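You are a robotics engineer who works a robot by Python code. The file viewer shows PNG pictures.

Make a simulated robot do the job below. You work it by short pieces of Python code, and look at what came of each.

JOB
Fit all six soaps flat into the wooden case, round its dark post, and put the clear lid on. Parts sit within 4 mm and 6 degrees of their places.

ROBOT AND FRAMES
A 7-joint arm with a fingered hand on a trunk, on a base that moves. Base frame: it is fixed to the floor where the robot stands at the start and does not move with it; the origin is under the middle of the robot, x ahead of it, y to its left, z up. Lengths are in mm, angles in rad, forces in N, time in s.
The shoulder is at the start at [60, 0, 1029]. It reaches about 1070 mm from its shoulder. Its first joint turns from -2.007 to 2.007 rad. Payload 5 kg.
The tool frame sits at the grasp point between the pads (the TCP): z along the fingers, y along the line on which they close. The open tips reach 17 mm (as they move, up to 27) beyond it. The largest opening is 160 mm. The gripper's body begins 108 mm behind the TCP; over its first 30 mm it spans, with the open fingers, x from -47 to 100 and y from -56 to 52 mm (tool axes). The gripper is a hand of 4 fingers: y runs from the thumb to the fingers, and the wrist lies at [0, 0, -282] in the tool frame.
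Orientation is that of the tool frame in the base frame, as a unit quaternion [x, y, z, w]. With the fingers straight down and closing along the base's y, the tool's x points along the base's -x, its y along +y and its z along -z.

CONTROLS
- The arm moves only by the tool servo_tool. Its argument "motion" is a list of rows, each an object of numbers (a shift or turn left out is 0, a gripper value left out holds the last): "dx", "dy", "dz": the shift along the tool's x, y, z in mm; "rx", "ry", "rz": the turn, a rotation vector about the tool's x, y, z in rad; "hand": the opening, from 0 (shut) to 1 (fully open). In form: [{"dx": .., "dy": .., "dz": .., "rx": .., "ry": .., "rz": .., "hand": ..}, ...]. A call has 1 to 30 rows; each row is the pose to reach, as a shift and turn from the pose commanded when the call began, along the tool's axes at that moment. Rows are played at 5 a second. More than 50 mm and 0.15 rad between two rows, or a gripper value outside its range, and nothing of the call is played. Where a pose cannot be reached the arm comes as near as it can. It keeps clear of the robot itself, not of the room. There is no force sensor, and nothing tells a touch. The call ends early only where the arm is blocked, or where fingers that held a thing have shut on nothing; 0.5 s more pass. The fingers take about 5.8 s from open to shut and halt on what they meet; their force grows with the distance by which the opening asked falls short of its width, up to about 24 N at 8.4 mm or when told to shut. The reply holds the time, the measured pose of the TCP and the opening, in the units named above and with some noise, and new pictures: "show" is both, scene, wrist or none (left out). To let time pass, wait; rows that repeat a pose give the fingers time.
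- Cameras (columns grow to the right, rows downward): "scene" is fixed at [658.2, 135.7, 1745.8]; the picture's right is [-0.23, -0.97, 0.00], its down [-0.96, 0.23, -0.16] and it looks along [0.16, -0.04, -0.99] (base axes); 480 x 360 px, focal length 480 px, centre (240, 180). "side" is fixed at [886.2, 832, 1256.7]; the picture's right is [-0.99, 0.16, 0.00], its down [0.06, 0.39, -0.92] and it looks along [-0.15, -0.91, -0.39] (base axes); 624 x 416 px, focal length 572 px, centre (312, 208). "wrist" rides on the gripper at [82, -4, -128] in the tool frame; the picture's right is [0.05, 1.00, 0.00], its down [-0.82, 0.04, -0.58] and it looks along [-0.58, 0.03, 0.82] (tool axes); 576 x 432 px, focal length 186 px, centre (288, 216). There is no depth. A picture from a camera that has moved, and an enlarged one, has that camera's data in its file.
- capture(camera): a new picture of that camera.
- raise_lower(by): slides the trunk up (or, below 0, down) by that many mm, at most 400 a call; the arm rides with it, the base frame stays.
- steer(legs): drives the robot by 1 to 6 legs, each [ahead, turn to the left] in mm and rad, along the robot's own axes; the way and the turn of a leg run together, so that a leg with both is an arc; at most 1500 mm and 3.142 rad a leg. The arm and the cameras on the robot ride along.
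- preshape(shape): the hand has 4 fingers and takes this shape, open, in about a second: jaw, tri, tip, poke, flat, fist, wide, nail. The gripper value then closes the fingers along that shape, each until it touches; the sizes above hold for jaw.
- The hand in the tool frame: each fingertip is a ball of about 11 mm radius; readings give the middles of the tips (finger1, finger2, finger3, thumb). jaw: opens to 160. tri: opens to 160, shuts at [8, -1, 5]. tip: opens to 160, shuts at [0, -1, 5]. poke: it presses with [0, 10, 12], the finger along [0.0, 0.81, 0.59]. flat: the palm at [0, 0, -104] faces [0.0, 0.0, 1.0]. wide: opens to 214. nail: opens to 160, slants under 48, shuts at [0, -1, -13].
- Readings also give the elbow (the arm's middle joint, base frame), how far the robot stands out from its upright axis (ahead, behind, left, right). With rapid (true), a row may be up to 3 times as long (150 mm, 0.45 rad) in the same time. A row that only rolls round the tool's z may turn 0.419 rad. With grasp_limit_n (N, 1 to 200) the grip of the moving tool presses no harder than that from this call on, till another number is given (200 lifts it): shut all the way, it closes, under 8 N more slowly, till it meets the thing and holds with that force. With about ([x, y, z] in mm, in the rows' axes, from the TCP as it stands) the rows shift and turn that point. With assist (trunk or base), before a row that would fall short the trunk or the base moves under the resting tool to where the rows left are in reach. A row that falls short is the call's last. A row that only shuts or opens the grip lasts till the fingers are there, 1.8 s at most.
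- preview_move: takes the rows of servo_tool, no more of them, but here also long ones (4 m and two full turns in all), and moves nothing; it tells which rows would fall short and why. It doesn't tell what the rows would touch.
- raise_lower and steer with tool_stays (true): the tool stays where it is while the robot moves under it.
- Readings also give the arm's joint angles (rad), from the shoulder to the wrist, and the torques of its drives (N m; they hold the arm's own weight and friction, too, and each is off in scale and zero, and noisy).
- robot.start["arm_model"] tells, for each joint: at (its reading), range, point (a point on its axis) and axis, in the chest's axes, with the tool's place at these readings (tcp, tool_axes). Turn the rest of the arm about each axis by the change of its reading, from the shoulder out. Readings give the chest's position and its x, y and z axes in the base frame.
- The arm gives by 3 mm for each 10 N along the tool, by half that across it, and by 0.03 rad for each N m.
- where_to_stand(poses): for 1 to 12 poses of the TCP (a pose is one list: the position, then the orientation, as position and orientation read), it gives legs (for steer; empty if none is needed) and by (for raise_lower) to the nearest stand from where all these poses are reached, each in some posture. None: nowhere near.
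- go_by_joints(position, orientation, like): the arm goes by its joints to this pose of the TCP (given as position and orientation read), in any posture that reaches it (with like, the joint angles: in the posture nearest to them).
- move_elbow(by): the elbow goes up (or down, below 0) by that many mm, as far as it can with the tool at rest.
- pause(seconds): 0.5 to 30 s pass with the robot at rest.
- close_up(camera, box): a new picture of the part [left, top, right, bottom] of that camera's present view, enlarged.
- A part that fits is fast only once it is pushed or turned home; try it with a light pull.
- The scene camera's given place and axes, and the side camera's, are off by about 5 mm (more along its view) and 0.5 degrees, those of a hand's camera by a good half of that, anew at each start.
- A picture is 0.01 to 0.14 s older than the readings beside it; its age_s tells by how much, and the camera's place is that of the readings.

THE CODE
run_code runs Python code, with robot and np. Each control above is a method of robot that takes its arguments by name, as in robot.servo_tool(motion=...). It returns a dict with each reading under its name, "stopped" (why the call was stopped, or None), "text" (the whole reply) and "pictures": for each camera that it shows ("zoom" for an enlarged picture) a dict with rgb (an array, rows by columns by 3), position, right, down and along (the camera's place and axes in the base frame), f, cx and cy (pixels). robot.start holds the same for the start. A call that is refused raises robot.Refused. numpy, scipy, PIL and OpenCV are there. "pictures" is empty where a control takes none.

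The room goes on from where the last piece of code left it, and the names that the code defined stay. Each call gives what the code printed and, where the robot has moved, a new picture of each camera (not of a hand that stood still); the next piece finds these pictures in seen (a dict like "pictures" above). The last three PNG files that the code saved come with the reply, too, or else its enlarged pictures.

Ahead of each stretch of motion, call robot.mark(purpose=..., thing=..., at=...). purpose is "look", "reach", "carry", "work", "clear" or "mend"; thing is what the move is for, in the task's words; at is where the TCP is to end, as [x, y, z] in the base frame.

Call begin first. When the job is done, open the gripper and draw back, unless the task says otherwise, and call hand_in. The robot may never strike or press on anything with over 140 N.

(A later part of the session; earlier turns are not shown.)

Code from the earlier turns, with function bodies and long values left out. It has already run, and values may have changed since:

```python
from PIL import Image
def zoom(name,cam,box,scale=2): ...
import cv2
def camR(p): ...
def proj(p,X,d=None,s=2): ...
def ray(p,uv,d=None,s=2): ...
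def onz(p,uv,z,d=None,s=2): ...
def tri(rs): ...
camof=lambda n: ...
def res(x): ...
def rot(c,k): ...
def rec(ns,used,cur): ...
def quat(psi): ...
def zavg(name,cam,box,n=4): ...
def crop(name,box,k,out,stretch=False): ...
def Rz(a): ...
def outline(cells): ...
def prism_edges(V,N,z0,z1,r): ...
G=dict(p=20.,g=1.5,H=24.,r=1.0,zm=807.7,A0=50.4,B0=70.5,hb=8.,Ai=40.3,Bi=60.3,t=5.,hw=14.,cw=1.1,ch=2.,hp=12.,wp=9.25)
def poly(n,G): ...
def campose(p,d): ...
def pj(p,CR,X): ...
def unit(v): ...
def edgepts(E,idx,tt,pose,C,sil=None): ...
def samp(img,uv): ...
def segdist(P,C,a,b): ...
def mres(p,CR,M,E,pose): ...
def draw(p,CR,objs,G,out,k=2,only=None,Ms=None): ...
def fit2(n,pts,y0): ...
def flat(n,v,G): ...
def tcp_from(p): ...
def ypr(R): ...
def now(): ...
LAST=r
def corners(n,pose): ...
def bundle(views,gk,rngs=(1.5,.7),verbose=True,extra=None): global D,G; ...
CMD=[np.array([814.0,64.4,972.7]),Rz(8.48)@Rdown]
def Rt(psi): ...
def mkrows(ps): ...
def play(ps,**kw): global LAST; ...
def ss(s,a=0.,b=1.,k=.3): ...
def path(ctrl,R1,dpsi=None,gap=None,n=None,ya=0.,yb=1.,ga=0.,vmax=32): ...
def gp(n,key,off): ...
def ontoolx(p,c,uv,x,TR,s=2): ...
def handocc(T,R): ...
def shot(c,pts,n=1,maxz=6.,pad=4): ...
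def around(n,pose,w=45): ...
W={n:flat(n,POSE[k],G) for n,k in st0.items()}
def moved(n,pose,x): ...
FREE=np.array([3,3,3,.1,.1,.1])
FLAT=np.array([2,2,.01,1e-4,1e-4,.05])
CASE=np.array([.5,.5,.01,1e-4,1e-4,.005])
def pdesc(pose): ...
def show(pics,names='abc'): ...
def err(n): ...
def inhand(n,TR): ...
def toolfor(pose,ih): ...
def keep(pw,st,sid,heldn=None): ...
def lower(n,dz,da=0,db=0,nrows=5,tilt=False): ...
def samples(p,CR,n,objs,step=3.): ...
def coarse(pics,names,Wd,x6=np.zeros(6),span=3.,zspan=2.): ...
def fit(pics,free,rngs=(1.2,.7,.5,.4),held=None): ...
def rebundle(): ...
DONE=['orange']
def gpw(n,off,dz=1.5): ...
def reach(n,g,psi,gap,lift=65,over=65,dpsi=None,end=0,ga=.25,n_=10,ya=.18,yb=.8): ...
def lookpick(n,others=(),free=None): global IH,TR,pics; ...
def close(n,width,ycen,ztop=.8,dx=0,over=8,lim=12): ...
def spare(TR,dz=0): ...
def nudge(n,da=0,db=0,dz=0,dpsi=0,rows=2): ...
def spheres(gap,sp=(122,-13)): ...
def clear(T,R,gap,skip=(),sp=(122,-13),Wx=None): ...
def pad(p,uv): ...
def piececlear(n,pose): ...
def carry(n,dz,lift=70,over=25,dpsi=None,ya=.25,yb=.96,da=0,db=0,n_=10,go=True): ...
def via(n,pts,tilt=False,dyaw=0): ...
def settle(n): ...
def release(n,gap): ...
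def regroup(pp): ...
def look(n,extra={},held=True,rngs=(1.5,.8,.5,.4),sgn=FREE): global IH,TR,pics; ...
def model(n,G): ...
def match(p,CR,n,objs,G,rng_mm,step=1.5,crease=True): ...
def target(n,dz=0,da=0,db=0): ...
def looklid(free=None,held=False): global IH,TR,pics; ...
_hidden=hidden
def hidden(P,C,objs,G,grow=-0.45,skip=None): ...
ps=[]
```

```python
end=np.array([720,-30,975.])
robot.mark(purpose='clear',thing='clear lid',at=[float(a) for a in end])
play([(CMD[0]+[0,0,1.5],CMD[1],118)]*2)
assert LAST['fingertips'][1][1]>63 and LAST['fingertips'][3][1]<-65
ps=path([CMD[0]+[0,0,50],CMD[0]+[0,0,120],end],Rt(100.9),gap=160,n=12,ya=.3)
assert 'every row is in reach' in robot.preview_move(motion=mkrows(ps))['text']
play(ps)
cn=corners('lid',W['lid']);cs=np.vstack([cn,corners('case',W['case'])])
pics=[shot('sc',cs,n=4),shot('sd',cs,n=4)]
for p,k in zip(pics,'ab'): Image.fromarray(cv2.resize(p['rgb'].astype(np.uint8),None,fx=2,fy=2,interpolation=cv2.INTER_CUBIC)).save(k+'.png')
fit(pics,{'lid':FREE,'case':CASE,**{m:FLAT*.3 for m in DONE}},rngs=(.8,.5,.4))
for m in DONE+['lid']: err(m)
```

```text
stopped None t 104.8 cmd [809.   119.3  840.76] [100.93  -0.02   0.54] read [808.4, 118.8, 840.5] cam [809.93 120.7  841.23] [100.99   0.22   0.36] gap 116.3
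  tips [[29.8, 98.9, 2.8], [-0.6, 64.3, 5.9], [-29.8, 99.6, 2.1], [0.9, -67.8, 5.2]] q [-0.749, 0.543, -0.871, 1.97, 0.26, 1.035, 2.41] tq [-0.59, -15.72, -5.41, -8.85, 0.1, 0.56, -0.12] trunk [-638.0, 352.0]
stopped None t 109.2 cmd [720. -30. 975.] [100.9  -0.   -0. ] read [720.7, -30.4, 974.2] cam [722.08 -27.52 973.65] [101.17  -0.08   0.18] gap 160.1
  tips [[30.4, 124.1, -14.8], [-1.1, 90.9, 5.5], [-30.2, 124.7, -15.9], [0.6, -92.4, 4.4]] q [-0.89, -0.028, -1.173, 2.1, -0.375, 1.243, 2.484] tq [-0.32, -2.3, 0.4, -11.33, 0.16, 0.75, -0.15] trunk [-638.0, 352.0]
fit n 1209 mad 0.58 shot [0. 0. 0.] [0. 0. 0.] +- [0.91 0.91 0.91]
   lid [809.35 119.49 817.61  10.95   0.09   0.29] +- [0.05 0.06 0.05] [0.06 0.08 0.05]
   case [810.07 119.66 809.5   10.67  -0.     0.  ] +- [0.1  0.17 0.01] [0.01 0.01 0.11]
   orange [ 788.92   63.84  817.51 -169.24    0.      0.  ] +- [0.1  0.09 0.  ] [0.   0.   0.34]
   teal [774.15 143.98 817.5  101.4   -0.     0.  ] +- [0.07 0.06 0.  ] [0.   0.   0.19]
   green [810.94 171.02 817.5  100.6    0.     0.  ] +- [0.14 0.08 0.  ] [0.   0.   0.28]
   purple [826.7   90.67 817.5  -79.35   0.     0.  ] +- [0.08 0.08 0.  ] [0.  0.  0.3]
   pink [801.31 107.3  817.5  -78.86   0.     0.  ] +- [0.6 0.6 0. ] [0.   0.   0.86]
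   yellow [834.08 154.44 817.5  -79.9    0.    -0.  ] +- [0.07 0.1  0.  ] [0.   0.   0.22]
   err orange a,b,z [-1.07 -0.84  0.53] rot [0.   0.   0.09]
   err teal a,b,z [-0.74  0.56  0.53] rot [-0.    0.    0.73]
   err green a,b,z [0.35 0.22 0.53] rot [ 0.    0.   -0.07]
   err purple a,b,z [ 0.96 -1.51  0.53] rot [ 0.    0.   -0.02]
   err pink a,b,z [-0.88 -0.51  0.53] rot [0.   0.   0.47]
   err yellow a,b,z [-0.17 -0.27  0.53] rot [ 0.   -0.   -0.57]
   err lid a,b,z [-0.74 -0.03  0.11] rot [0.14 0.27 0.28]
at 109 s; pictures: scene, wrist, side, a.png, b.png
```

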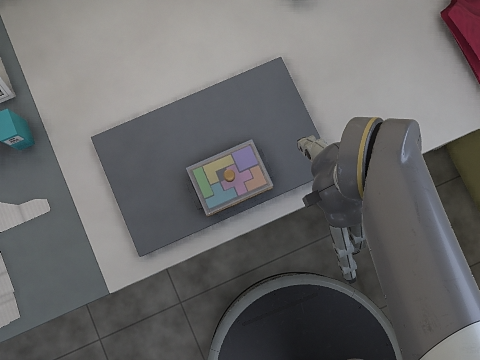

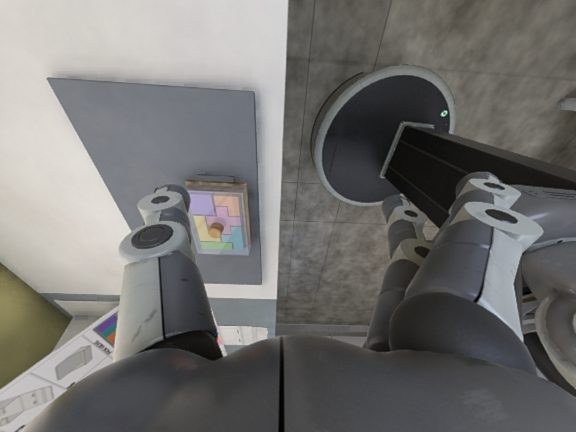

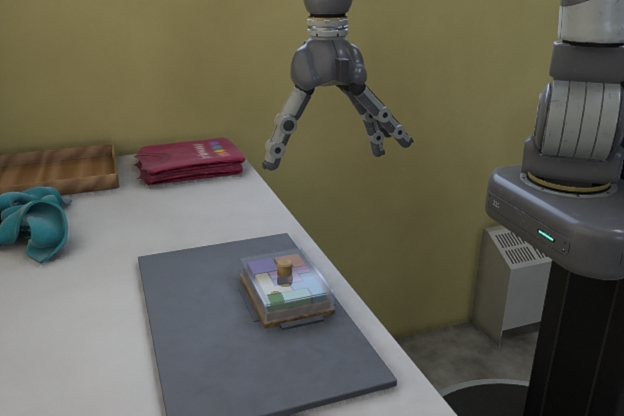

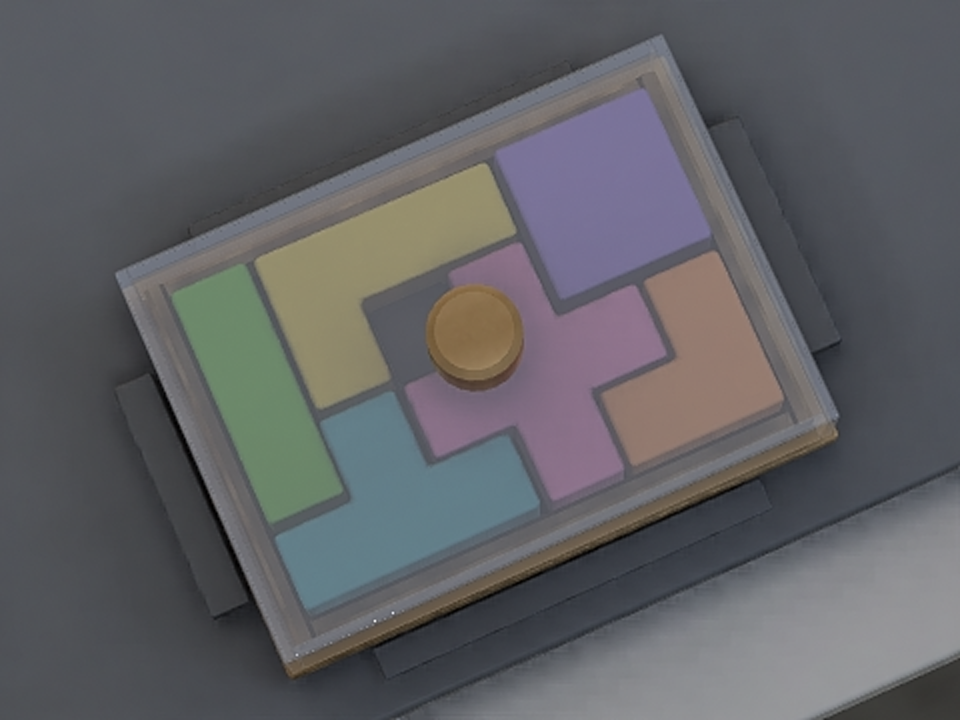

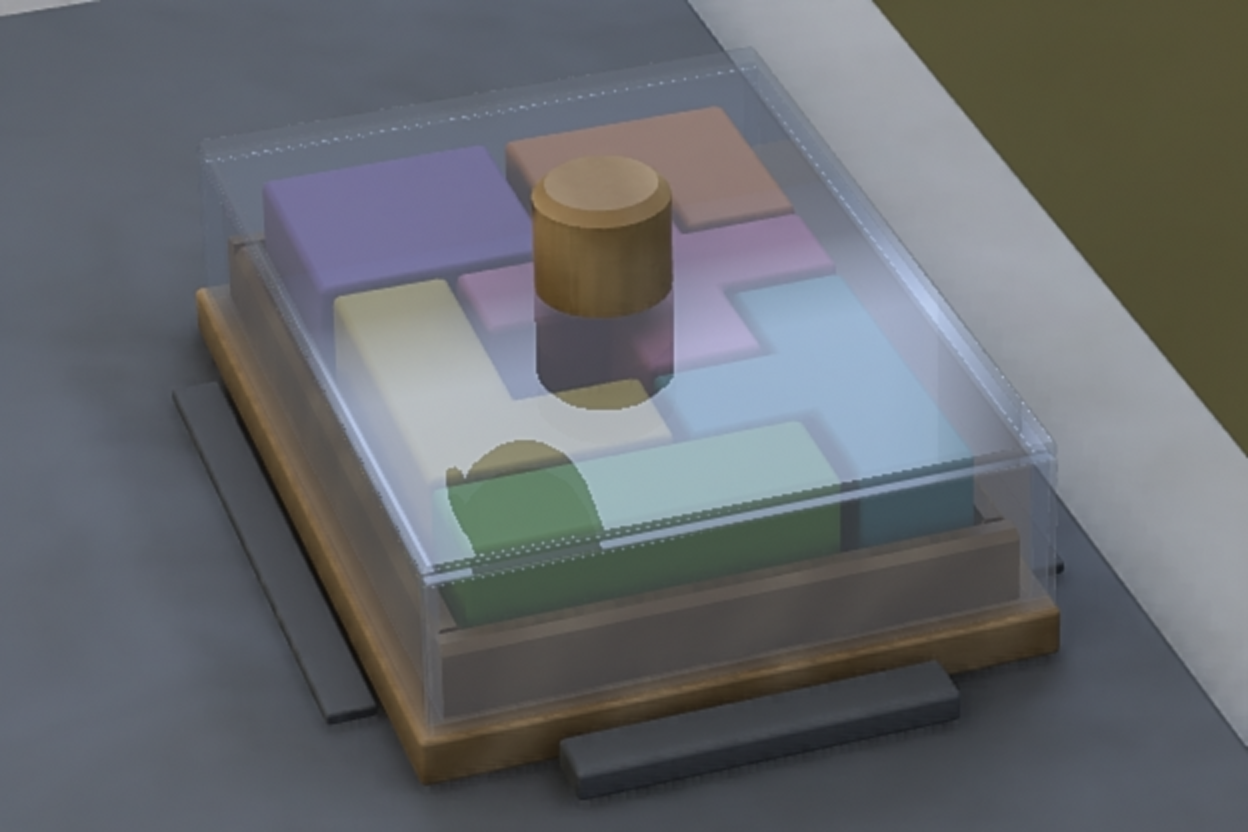

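Request:
hand_in()

```text
Handed in.
```

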